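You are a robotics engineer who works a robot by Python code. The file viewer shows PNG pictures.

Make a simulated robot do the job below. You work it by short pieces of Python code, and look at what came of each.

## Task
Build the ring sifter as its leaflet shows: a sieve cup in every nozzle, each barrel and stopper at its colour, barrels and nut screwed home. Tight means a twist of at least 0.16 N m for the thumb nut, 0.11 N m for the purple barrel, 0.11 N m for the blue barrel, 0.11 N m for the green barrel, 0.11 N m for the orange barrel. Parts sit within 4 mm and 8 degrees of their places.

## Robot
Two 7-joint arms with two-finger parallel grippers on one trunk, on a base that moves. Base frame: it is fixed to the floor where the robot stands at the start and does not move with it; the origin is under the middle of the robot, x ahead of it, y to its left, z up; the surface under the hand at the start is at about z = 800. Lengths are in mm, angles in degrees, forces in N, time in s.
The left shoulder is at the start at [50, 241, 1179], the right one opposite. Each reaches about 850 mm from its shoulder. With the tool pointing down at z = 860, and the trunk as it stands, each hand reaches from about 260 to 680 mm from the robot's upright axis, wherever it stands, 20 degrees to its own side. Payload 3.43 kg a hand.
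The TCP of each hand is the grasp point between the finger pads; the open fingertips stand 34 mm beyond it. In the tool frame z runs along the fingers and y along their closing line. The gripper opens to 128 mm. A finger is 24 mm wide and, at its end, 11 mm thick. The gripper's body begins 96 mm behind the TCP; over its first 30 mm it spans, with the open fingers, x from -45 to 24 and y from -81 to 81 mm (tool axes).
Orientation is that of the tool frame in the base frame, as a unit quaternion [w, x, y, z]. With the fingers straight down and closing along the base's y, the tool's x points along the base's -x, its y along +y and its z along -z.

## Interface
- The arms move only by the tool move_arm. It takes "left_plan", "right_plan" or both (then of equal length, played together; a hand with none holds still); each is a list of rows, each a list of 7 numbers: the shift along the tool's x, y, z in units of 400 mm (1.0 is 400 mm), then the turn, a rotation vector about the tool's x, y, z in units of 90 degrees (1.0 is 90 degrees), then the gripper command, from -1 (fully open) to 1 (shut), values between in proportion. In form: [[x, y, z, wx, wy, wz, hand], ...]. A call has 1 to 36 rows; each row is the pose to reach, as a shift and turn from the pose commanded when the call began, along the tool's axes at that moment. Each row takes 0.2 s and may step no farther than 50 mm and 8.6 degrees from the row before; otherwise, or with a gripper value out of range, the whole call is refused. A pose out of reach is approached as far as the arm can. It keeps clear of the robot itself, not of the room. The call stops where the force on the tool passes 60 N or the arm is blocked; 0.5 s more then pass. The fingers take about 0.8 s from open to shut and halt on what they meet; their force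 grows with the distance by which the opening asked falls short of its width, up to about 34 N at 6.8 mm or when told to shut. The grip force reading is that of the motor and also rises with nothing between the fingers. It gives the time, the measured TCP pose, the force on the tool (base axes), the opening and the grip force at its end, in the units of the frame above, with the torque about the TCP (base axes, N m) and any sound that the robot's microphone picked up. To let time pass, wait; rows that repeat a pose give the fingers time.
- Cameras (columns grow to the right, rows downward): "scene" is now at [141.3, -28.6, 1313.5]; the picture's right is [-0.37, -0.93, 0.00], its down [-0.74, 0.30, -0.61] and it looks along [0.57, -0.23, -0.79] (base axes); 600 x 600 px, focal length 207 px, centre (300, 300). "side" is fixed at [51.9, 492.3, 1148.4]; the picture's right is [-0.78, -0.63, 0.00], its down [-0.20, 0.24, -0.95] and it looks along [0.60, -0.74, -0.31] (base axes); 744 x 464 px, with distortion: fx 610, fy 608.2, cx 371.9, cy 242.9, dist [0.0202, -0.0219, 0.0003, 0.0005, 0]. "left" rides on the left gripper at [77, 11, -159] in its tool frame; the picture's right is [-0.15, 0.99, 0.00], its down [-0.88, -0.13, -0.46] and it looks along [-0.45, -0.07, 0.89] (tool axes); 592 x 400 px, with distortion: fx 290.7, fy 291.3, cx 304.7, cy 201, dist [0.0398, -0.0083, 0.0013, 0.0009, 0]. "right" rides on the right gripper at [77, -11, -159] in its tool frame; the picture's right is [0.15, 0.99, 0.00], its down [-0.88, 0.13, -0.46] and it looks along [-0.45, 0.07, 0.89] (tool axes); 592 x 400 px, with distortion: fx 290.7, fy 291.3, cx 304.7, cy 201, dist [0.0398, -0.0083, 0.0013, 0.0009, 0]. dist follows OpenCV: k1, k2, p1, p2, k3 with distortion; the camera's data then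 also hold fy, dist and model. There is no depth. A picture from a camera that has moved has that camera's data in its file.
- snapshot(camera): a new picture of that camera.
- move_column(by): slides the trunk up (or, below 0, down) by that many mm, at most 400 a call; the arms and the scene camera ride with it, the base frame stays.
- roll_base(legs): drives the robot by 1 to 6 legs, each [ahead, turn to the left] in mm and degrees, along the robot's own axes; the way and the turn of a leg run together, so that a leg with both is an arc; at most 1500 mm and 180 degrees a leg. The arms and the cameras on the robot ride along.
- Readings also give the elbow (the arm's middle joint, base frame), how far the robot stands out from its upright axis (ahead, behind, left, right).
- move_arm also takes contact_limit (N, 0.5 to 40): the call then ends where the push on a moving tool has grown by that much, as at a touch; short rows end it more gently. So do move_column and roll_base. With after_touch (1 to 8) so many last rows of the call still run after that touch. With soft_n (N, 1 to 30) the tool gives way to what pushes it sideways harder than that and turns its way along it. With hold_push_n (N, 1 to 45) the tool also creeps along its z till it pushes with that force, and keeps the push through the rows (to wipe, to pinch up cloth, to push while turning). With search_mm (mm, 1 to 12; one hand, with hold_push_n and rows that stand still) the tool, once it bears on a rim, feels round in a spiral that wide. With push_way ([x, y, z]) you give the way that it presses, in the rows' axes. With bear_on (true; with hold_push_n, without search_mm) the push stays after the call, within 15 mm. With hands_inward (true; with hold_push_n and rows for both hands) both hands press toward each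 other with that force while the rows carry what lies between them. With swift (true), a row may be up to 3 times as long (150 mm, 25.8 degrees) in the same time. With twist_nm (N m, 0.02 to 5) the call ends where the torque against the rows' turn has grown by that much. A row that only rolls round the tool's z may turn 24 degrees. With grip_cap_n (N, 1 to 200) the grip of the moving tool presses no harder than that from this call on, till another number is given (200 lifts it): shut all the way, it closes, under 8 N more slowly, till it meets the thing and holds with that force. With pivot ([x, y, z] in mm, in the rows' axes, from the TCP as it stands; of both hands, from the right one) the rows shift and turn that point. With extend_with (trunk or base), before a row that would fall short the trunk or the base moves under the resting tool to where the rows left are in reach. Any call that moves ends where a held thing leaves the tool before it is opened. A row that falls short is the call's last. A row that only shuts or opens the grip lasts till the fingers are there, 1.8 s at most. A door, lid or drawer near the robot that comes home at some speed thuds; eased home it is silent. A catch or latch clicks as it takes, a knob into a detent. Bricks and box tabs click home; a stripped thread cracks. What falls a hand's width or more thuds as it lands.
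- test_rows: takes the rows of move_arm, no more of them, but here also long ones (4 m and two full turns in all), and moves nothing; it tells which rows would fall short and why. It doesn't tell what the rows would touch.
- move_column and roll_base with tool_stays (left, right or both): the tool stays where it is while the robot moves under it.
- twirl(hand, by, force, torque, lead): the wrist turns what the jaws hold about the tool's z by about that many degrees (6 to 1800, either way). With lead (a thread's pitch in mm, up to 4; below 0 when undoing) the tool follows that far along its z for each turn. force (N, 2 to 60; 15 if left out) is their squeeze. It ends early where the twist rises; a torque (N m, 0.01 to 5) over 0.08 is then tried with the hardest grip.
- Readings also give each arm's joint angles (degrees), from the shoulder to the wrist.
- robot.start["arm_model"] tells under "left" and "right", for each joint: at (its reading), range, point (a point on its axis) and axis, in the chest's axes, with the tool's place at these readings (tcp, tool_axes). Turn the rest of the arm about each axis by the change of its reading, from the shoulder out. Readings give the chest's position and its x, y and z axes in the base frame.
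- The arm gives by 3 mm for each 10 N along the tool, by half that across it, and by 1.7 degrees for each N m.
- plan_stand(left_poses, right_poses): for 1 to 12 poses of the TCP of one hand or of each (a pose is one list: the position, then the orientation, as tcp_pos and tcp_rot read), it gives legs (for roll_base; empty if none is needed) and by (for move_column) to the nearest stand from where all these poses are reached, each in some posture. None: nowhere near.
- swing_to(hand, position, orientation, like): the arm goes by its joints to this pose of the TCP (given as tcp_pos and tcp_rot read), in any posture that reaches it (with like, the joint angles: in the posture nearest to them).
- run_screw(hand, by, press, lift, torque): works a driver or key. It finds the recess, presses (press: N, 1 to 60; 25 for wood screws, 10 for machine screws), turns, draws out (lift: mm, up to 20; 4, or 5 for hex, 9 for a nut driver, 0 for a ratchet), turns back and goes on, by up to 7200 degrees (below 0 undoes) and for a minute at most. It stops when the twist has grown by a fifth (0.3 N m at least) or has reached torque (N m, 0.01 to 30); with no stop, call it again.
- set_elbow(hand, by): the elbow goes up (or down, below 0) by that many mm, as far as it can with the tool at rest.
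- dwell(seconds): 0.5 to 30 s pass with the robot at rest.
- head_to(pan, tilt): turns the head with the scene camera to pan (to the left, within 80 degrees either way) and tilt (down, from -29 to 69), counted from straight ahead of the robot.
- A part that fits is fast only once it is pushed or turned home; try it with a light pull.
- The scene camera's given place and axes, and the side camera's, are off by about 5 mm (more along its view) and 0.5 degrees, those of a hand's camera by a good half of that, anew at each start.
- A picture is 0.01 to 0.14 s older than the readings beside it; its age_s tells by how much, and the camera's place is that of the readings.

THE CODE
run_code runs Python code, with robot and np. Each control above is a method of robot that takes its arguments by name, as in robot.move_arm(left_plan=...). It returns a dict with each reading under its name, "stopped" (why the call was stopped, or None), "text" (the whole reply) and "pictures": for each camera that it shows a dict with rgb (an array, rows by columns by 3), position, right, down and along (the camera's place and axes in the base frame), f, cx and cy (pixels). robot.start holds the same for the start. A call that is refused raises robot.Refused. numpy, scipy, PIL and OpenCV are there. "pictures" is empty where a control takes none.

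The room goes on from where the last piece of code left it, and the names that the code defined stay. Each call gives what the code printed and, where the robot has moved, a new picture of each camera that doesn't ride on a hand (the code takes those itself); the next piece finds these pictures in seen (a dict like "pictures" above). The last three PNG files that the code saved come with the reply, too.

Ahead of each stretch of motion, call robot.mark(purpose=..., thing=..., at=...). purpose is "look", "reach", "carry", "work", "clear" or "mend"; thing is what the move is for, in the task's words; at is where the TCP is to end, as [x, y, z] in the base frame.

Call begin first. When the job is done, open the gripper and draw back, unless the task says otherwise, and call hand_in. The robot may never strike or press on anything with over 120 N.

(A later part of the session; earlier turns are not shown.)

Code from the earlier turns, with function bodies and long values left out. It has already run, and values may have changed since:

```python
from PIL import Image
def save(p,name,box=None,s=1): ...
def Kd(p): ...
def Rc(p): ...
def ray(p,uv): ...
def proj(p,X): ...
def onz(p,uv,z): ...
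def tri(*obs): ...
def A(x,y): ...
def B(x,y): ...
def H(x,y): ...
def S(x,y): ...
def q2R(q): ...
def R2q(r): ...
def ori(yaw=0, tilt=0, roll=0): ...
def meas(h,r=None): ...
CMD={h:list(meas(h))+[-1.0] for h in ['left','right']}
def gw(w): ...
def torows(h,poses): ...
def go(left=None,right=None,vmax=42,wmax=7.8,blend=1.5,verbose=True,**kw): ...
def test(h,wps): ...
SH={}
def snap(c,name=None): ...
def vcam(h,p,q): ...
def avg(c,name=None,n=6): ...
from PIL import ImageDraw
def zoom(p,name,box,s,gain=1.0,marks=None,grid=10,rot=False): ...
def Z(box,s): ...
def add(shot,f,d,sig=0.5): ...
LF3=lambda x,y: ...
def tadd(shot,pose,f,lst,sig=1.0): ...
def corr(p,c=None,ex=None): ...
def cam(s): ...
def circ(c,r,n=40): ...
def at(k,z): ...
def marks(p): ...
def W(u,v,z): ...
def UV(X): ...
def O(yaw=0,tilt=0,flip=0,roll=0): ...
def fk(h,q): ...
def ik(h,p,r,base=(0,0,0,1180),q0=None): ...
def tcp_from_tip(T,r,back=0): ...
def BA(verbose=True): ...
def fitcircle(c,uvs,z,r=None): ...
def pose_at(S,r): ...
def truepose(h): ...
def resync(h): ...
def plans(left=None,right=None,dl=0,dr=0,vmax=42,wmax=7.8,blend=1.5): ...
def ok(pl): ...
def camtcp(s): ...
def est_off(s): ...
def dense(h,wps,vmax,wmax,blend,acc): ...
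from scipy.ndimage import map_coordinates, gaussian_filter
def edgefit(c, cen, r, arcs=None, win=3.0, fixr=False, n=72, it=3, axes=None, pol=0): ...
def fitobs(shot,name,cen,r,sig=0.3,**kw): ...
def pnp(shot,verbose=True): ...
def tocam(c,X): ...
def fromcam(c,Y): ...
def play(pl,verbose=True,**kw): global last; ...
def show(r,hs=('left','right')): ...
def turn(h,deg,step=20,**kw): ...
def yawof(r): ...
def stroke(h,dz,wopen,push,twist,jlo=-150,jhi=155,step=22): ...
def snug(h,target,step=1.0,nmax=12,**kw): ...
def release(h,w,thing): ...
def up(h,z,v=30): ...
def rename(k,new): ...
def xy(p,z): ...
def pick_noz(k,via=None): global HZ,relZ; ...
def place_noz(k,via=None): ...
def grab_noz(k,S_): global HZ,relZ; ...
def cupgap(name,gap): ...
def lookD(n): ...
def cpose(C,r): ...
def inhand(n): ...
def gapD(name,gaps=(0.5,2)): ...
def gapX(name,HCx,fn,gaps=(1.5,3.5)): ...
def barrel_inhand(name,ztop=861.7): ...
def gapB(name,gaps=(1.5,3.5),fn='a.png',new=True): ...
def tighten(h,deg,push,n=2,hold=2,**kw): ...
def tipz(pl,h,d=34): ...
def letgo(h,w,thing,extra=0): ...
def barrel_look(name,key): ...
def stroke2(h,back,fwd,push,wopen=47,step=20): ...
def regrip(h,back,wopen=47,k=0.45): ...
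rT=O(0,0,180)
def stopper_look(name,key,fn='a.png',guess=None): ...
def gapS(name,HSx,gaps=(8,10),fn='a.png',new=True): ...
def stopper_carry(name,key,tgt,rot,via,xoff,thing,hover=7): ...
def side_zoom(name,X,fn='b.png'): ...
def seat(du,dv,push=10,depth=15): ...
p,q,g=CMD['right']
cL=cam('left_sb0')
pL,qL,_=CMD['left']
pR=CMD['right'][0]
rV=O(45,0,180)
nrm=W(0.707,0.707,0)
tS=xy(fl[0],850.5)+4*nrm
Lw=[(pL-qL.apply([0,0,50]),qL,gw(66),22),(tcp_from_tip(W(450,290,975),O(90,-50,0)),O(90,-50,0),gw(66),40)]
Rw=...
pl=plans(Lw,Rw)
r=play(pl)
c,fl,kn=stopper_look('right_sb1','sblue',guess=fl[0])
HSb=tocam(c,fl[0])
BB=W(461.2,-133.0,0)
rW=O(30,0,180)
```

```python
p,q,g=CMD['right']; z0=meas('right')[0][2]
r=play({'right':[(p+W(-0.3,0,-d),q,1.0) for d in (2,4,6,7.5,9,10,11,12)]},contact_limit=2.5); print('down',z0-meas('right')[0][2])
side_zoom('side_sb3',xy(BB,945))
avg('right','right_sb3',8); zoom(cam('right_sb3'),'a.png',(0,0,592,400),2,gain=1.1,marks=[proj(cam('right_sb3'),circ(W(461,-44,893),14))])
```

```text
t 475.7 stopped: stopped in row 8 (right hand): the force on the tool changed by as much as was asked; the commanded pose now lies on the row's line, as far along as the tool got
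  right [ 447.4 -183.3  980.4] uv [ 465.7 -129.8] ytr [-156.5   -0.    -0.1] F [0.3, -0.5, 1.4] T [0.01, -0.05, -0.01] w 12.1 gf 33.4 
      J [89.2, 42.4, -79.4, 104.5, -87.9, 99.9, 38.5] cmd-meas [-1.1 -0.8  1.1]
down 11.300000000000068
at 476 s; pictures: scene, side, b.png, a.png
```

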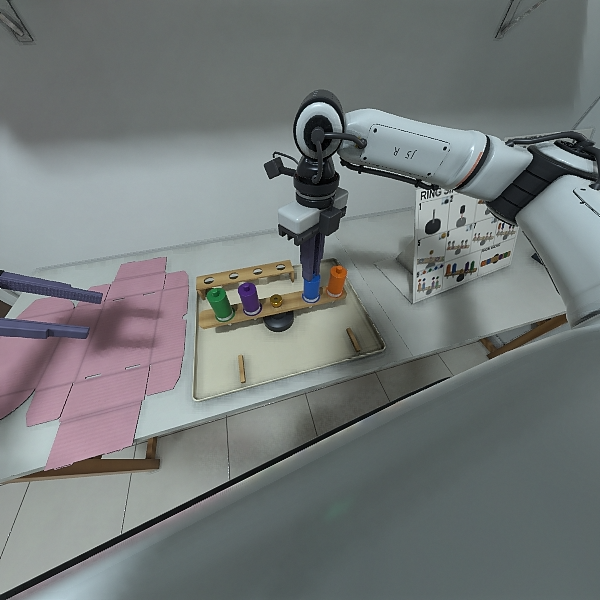

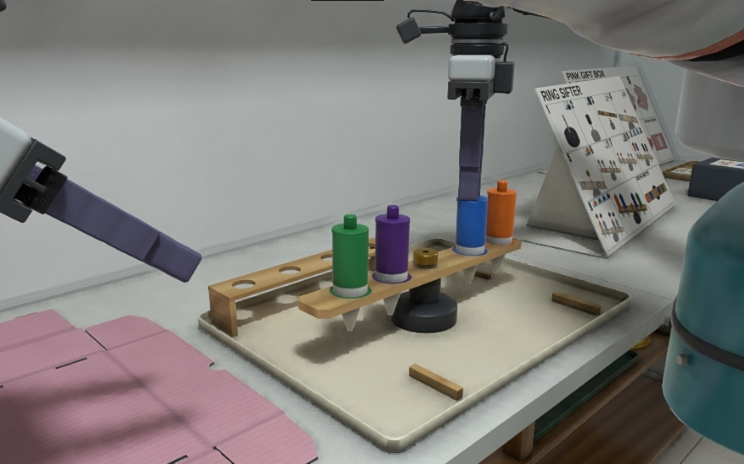

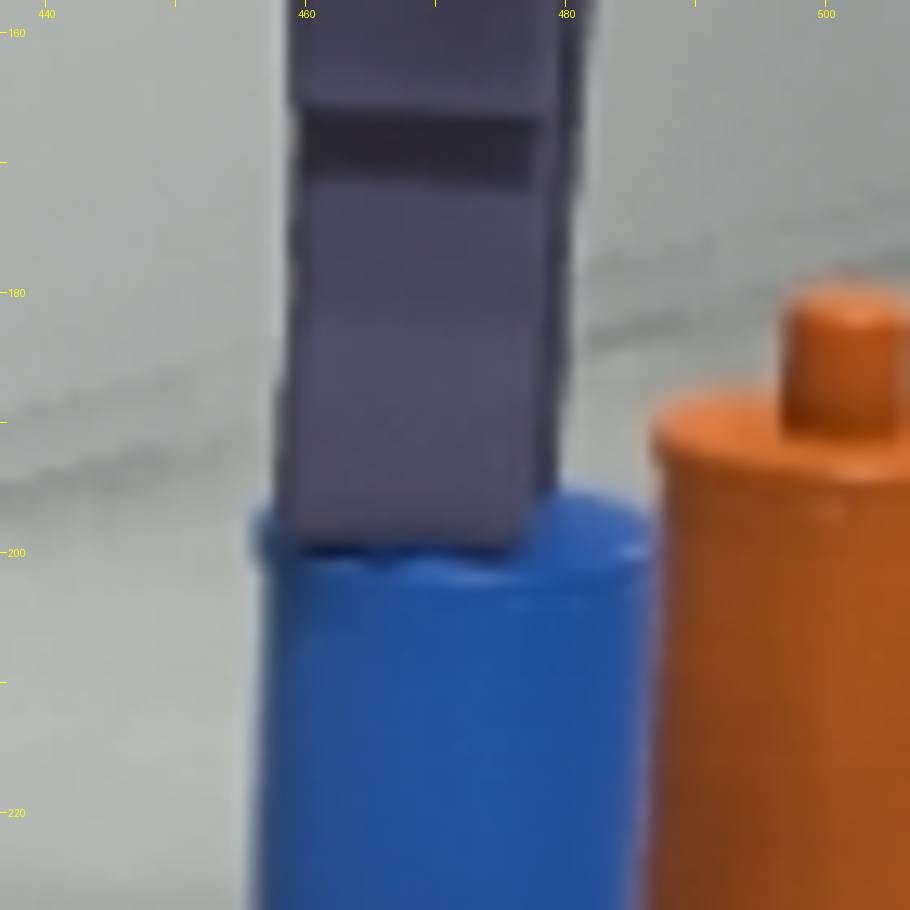

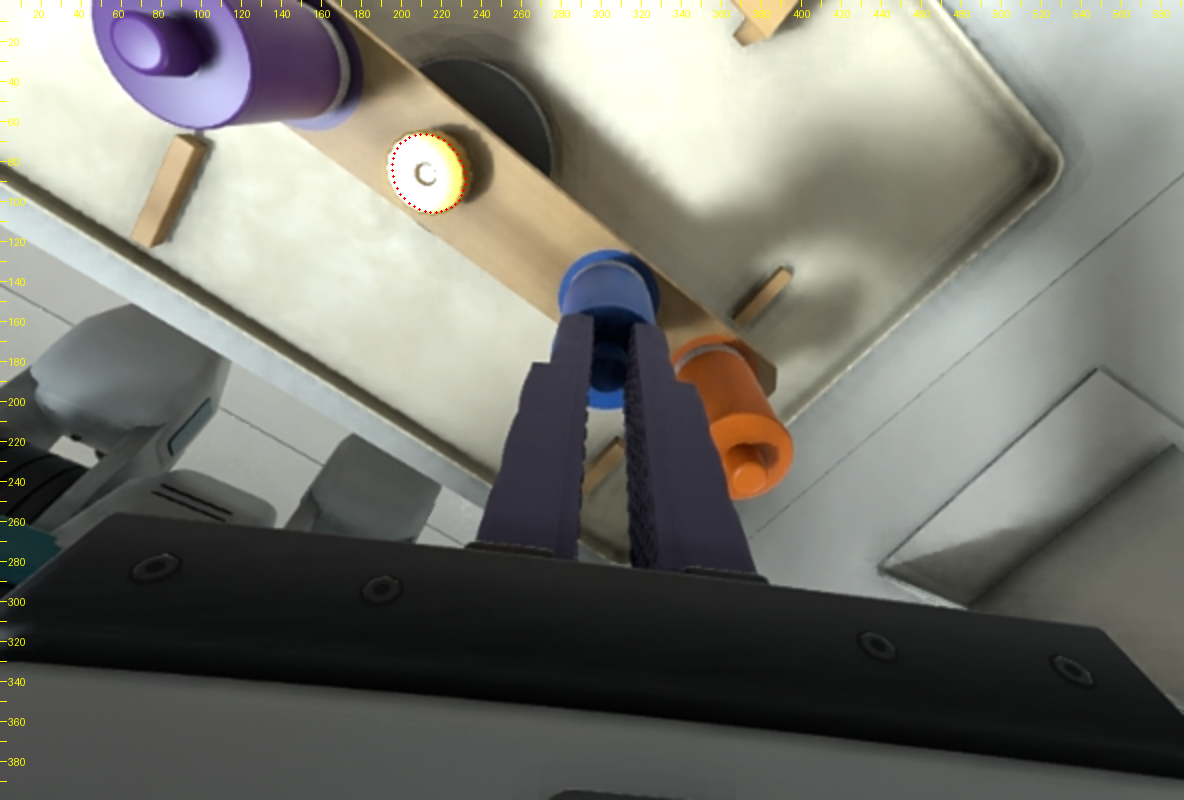

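```python
avg('side','side_sb4',16)
names=['side39','side_D10','side_AB3','side_gr1','side_sb2','side_sb4']
ims=[]
for n in names:
    im=Image.fromarray(SH[n]['rgb']).crop((390,238,465,338)).resize((450,600),Image.BICUBIC); ImageDraw.Draw(im).text((5,5),n,fill='red'); ims.append(im)
I=Image.new('RGB',(1350,1200))
for i,im in enumerate(ims): I.paste(im,(450*(i%3),600*(i//3)))
I.save('a.png')
from skimage.registration import phase_cross_correlation
```

```text
Traceback (most recent call last):
  File "code151", line 9, in <module>
    from skimage.registration import phase_cross_correlation
ModuleNotFoundError: No module named 'skimage'
at 476 s; pictures: a.png
```

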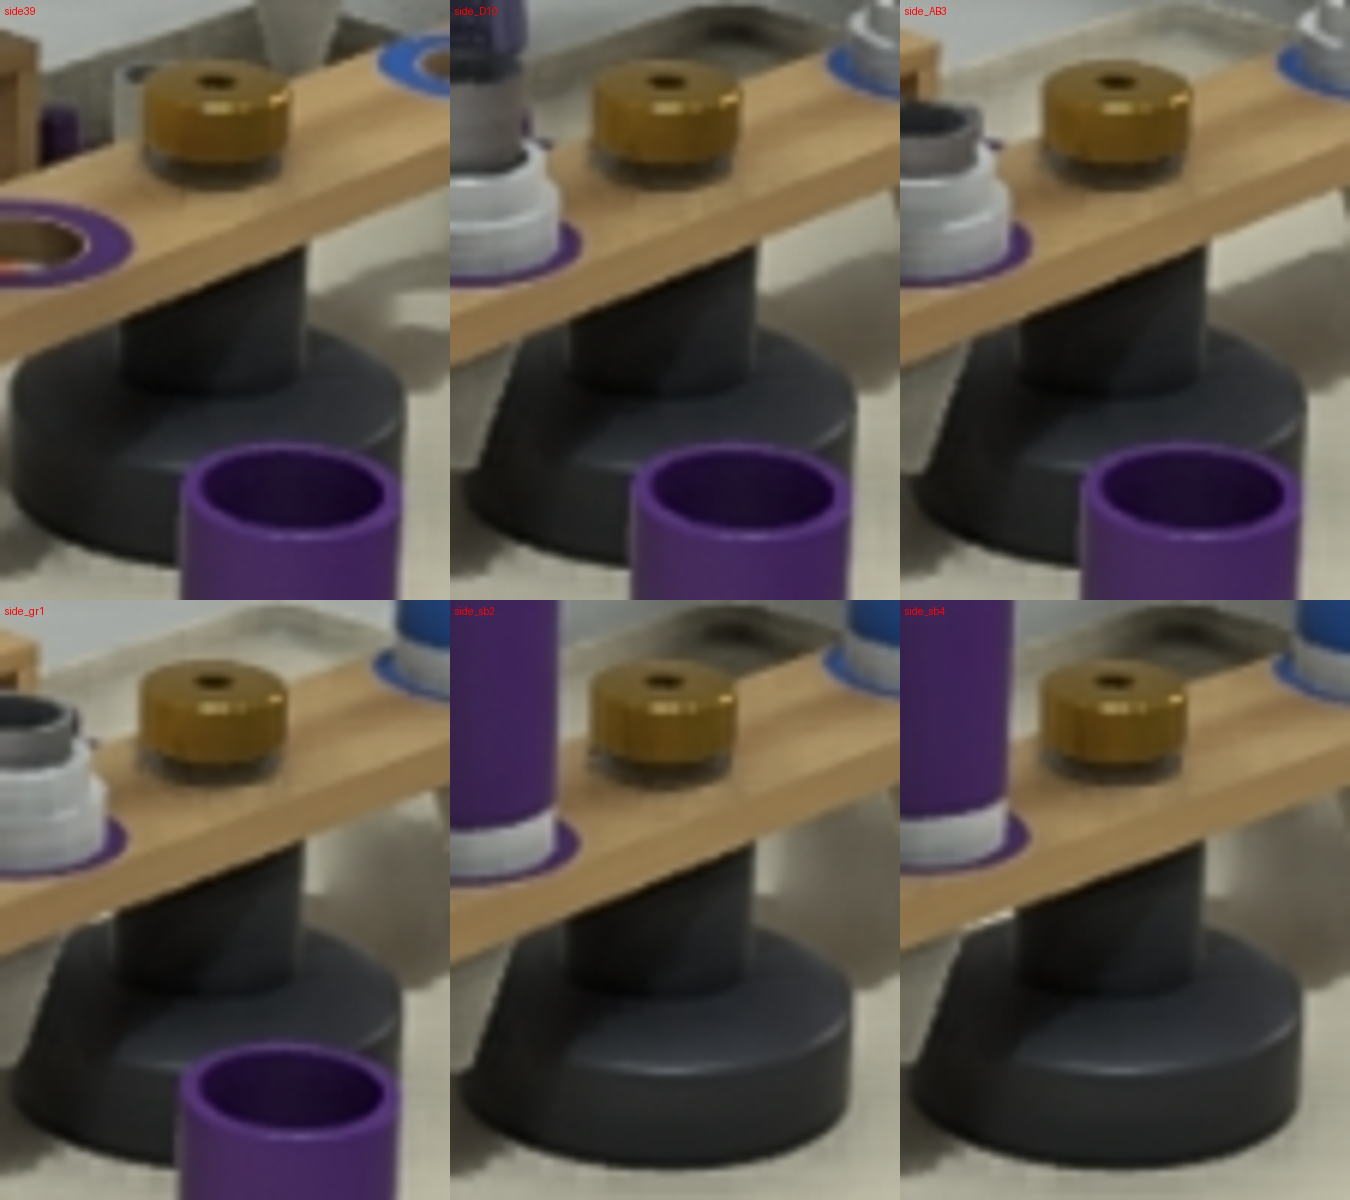

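```python
for n in ['right32','left33','side34','right34','right35','right36','right37','left37','right38','side38','right39','side39']:
    s=SH[n]; print(n, s.get('tcp',[None])[0] if s.get('tcp') else None)
ims=[]
for n in ['side34','side38','side39','side_sb4']:
    im=Image.fromarray(SH[n]['rgb']).crop((400,225,452,280)).resize((624,660),Image.BICUBIC); ImageDraw.Draw(im).text((5,5),n,fill='red'); ims.append(im)
I=Image.new('RGB',(1248,1320))
for i,im in enumerate(ims): I.paste(im,(624*(i%2),660*(i//2)))
I.save('a.png')
zoom(cam('left_bl3'),'b.png',(260,10,315,65),16,gain=1.3)
import linecache,re
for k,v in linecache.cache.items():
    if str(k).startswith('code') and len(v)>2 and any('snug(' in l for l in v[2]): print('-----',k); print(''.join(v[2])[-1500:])
```

```text
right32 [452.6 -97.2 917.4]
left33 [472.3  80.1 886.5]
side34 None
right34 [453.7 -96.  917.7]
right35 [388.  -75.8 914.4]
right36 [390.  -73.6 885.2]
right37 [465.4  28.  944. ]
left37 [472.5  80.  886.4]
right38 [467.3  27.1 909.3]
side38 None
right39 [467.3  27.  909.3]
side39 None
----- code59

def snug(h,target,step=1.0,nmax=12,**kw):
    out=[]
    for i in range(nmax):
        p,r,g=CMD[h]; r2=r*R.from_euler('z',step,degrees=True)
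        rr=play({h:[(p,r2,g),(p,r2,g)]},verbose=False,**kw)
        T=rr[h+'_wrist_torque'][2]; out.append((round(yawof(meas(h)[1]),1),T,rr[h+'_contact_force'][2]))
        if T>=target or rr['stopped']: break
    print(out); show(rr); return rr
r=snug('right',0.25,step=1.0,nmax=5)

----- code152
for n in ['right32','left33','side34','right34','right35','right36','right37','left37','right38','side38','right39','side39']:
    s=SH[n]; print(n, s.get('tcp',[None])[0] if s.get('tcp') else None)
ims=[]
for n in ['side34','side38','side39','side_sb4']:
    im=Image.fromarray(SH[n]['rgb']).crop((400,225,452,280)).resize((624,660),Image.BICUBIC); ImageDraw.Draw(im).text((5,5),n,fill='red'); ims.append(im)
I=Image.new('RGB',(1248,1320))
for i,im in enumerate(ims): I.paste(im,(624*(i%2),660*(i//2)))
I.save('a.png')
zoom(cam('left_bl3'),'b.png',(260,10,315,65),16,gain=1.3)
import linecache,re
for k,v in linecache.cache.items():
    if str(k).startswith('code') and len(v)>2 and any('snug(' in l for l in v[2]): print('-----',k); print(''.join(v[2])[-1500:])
at 476 s; pictures: a.png, b.png
```

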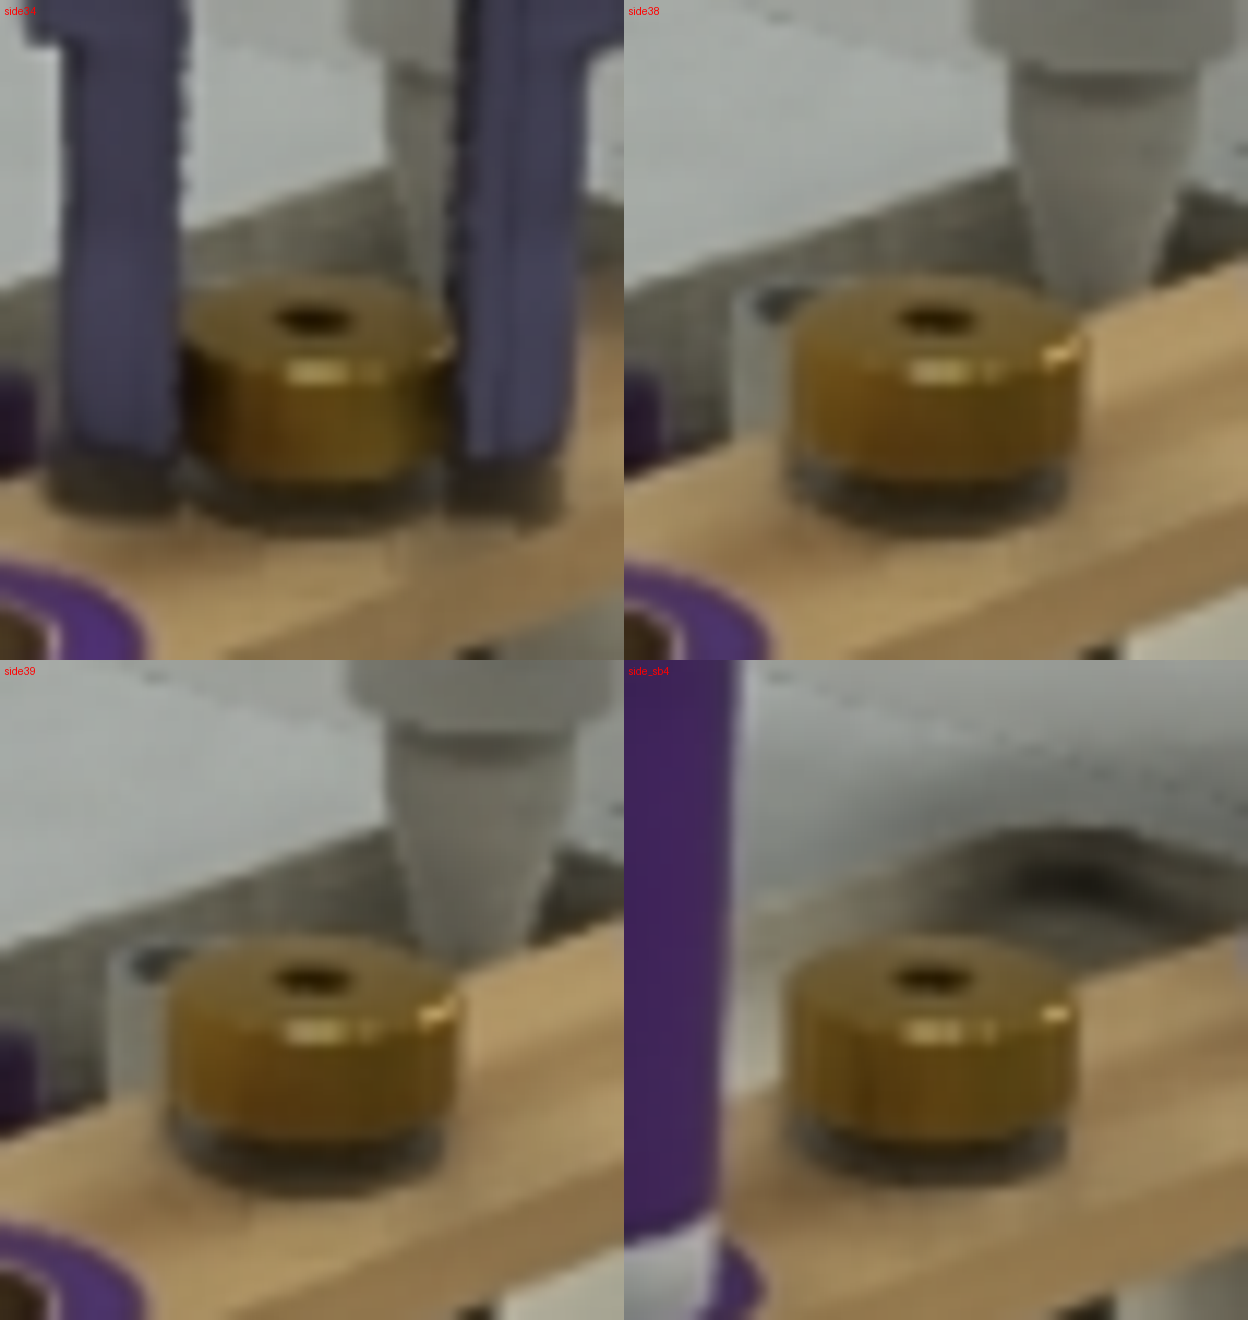

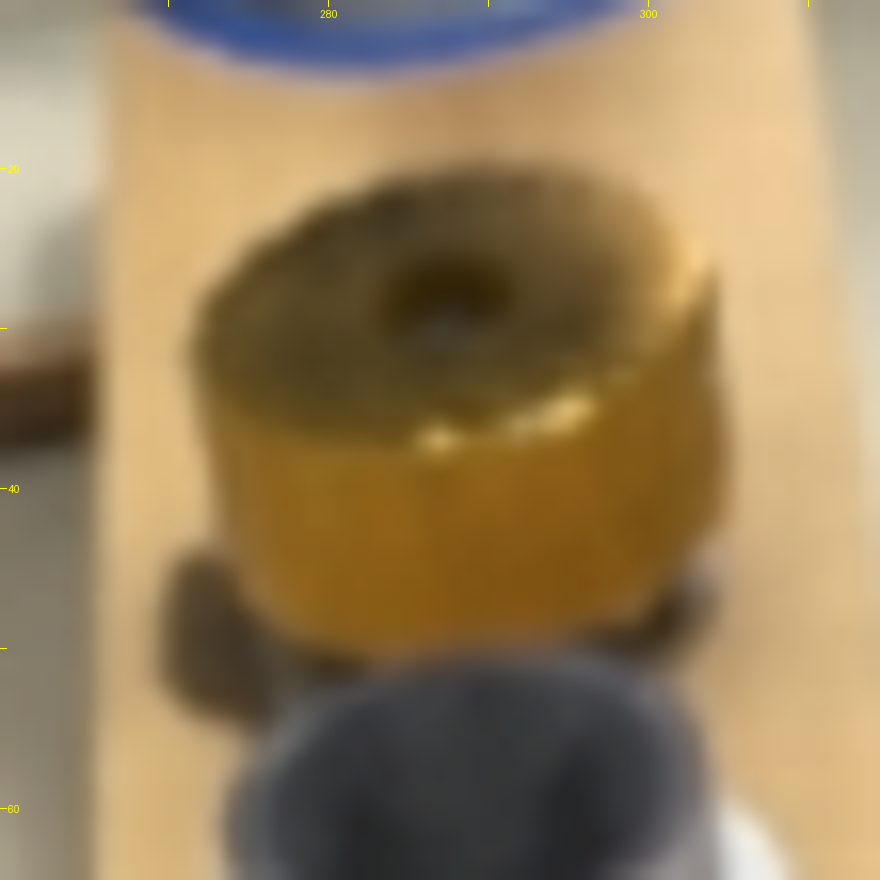

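```python
p,q,g=CMD['right']
end=W(390,-260,1070)
robot.mark(purpose='clear',thing='blue stopper',at=list(end))
play({'right':[(p+[0,0,2],q,1.0),(p+[0,0,2],q,gw(30))]},verbose=False)
pl=plans(right=[(xy(p,1020),q,gw(30),18),(end,O(10,0,180),gw(90),38)])
if ok(pl): r=play(pl)
avg('side','side_end',12); zoom(SH['side_end'],'a.png',(280,165,560,350),5,gain=1.1)
avg('right','right_end',6); zoom(SH['right_end'],'b.png',(0,0,592,400),2,gain=1.1)
zoom(SH['side_end'],'c.png',(400,225,452,280),12,gain=1.2)
```

```text
t 478.6 stopped: None
  right [ 358.7 -302.2 1068.1] uv [ 391.5 -258.3] ytr [-176.4    0.1   -0. ] F [0.9, -0.5, 0.2] T [0.03, 0.02, -0.01] w 90.0 gf 0.0 
      J [99.8, 67.5, -72.7, 118.7, -73.1, 110.9, 51.4] cmd-meas [-1.7 -1.5  1.9]
at 479 s; pictures: scene, side, a.png, b.png, c.png
```

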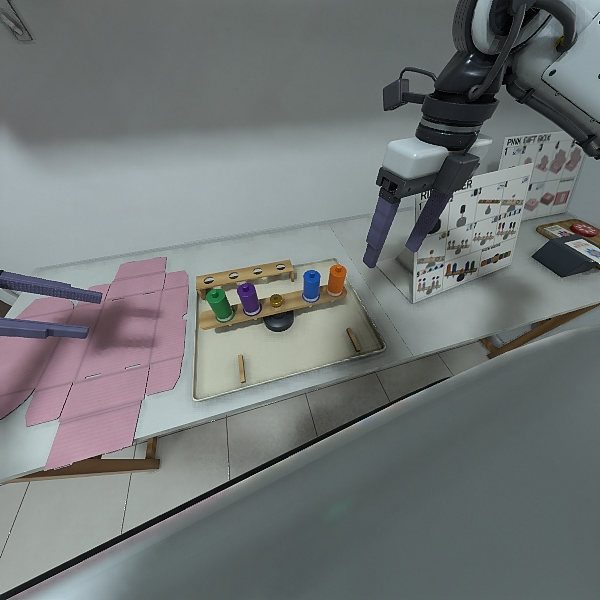

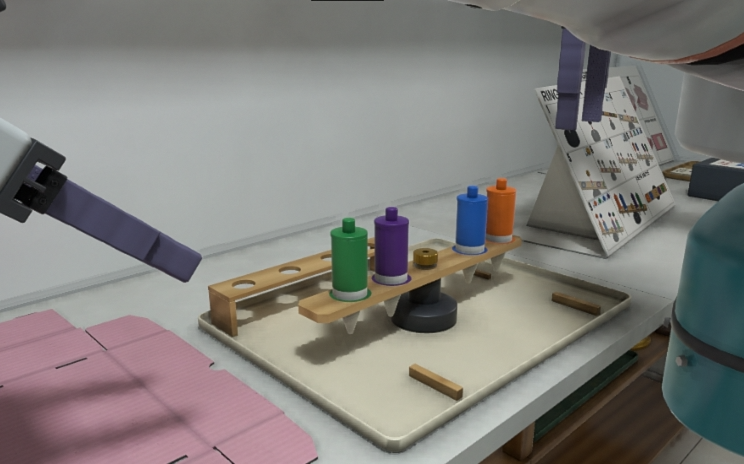

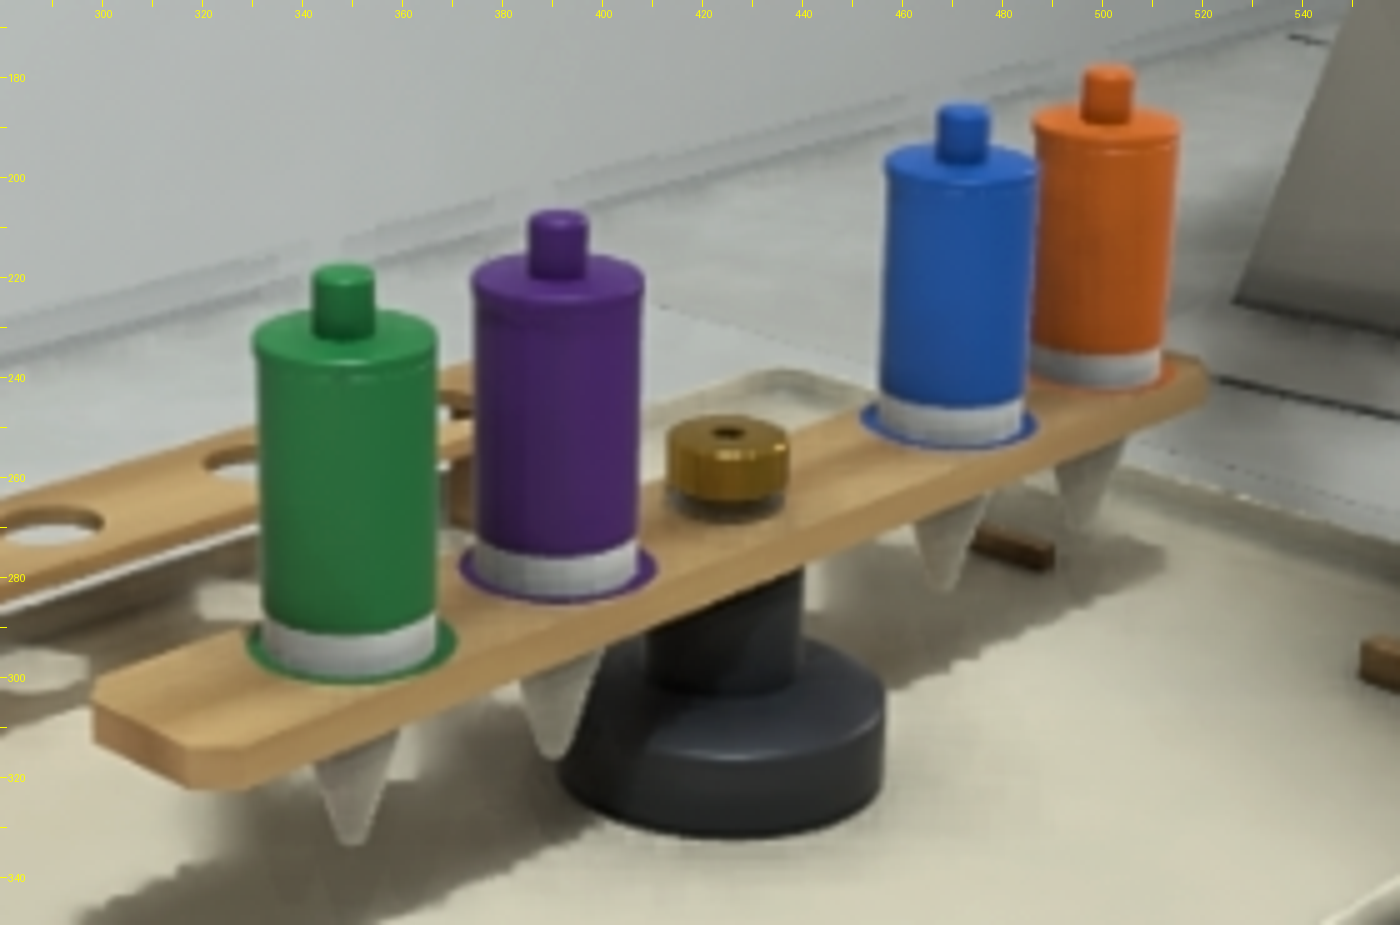

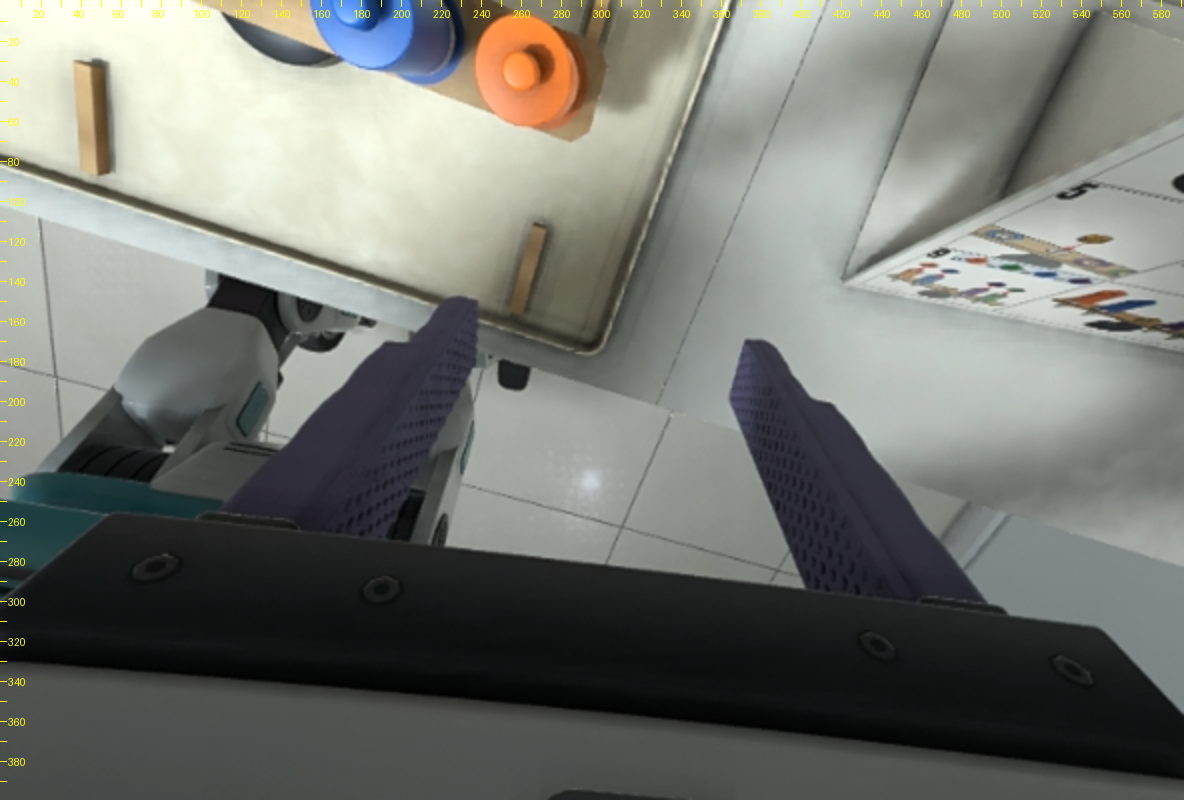

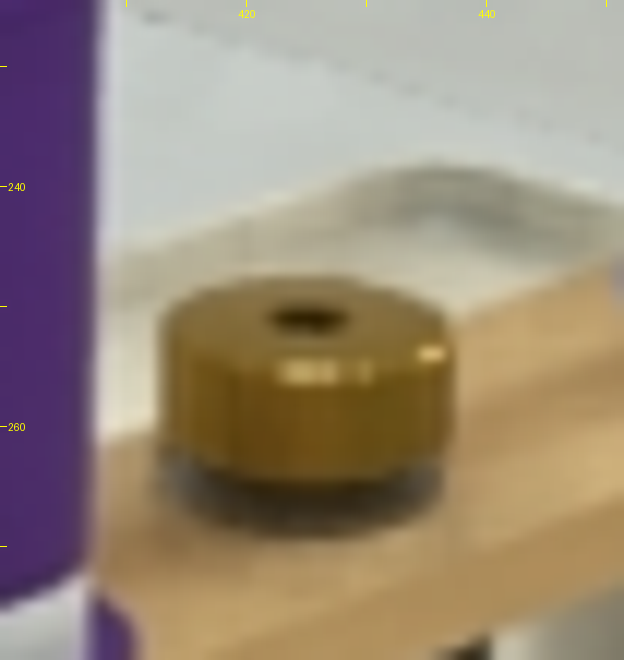

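```python
res={}
rows=[]
for n in ['right_phP2','right_D10','right_D11','right_D12','right_pu3','right_pu4','right_sp2','right_sb2','right_sb3']:
    c=cam(n); g=W(461,-44,893); uv=proj(c,g)[0]
    if not(25<uv[0]<567 and 25<uv[1]<260): print(n,'out',uv); continue
    try: f=edgefit(c,g,14.3,win=3)
    except Exception as ex: print(n,ex); continue
    a=np.radians(np.arange(0,360,0.5)); img=c['rgb'].astype(float).mean(2); prof=[]
    for rr in np.arange(7,16.1,0.25):
        X=f[0]+rr*np.c_[np.cos(a),np.sin(a),0*a]; q=proj(c,X); prof.append(map_coordinates(img,[q[:,1],q[:,0]],order=3,mode='nearest'))
    prof=np.array(prof); rows.append(prof)
    out=[]
    for lo,hi in ((8,24),(26,33)):
        s=prof[lo:hi].mean(0); s=s-gaussian_filter(s,14,mode='wrap'); Fq=np.fft.rfft(s); k=18+np.abs(Fq[18:60]).argmax()
        out.append((int(k),round(abs(Fq[k])/360,2),round(np.degrees(-np.angle(Fq[k]))/k%(360/k),1)))
    print(n,np.round(UV(f[0])[:2],1),round(f[1],1),out)
Image.fromarray(np.clip(np.vstack(rows),0,255).astype(np.uint8)).resize((1440,3*37*len(rows)),Image.BICUBIC).save('a.png')
```

```text
right_phP2 [461.8 -44.1] 14.3 [(18, np.float64(0.11), np.float64(5.5)), (18, np.float64(2.2), np.float64(3.2))]
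right_D10 [460.1 -43.5] 14.4 [(19, np.float64(1.49), np.float64(16.8)), (19, np.float64(6.32), np.float64(15.9))]
right_D11 [459.6 -43.8] 14.5 [(19, np.float64(1.51), np.float64(16.5)), (19, np.float64(4.98), np.float64(15.0))]
right_D12 [461.  -43.9] 14.5 [(19, np.float64(1.31), np.float64(16.8)), (19, np.float64(4.17), np.float64(15.3))]
right_pu3 [461.6 -41.9] 14.7 [(19, np.float64(2.38), np.float64(2.1)), (20, np.float64(4.81), np.float64(8.5))]
right_pu4 [461.2 -42.8] 14.7 [(19, np.float64(2.53), np.float64(2.1)), (19, np.float64(4.54), np.float64(2.9))]
right_sp2 [460.9 -43.1] 14.5 [(19, np.float64(2.42), np.float64(17.4)), (19, np.float64(5.86), np.float64(17.0))]
right_sb2 [461.  -43.6] 14.2 [(19, np.float64(1.26), np.float64(1.1)), (18, np.float64(9.71), np.float64(13.2))]
right_sb3 [460.3 -43. ] 14.2 [(19, np.float64(1.04), np.float64(1.0)), (18, np.float64(8.79), np.float64(13.4))]
at 479 s; pictures: a.png
```

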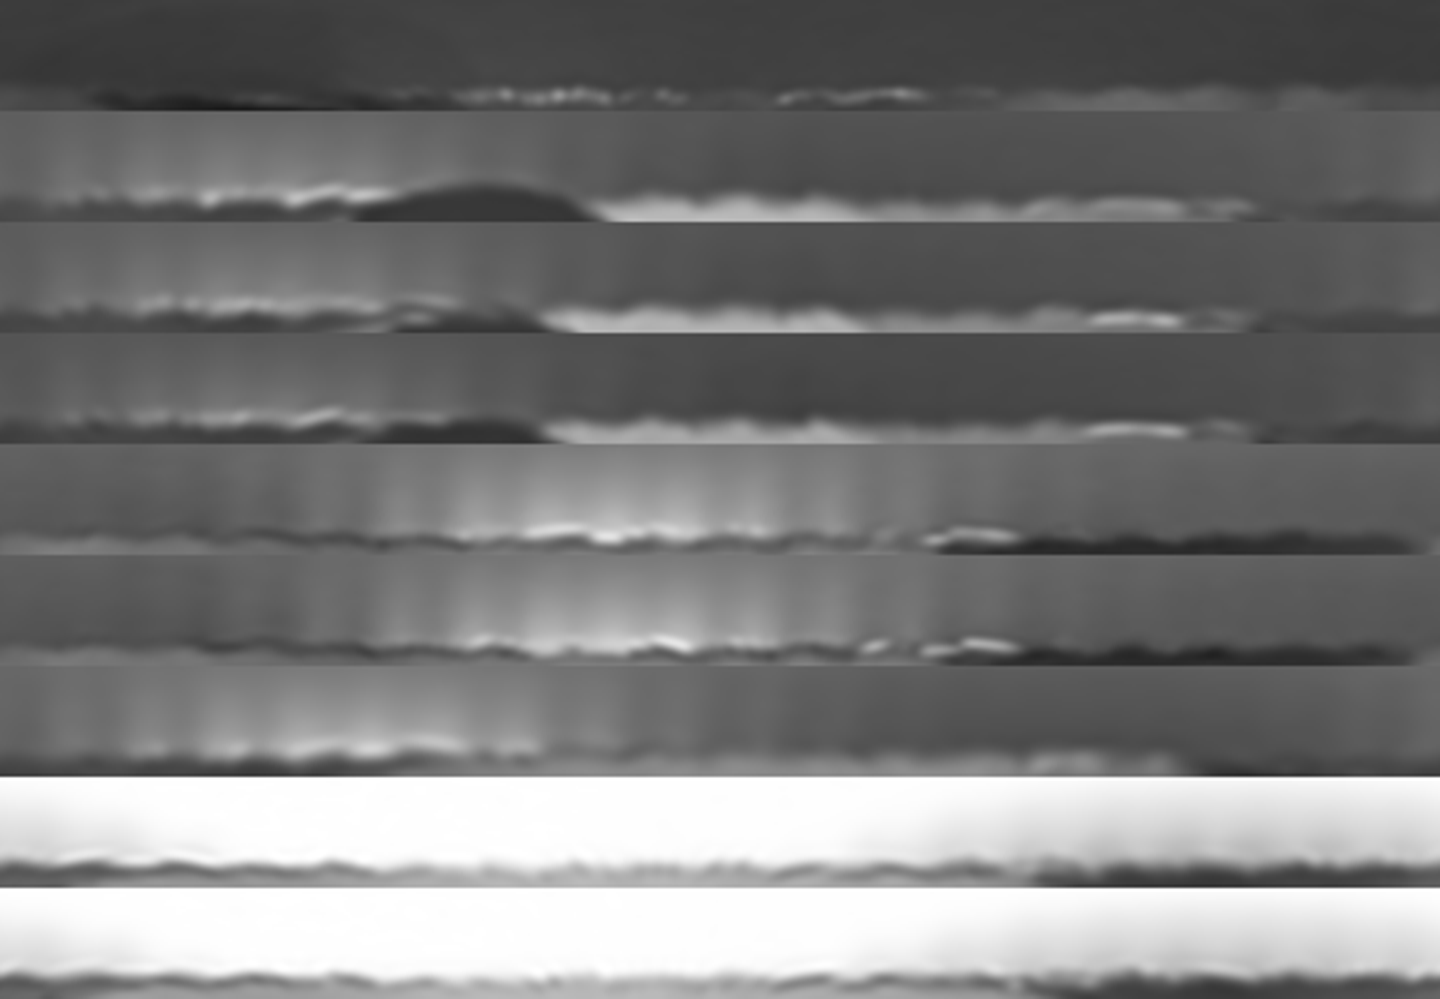

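Request:
hand_in()

```text
Handed in.
```

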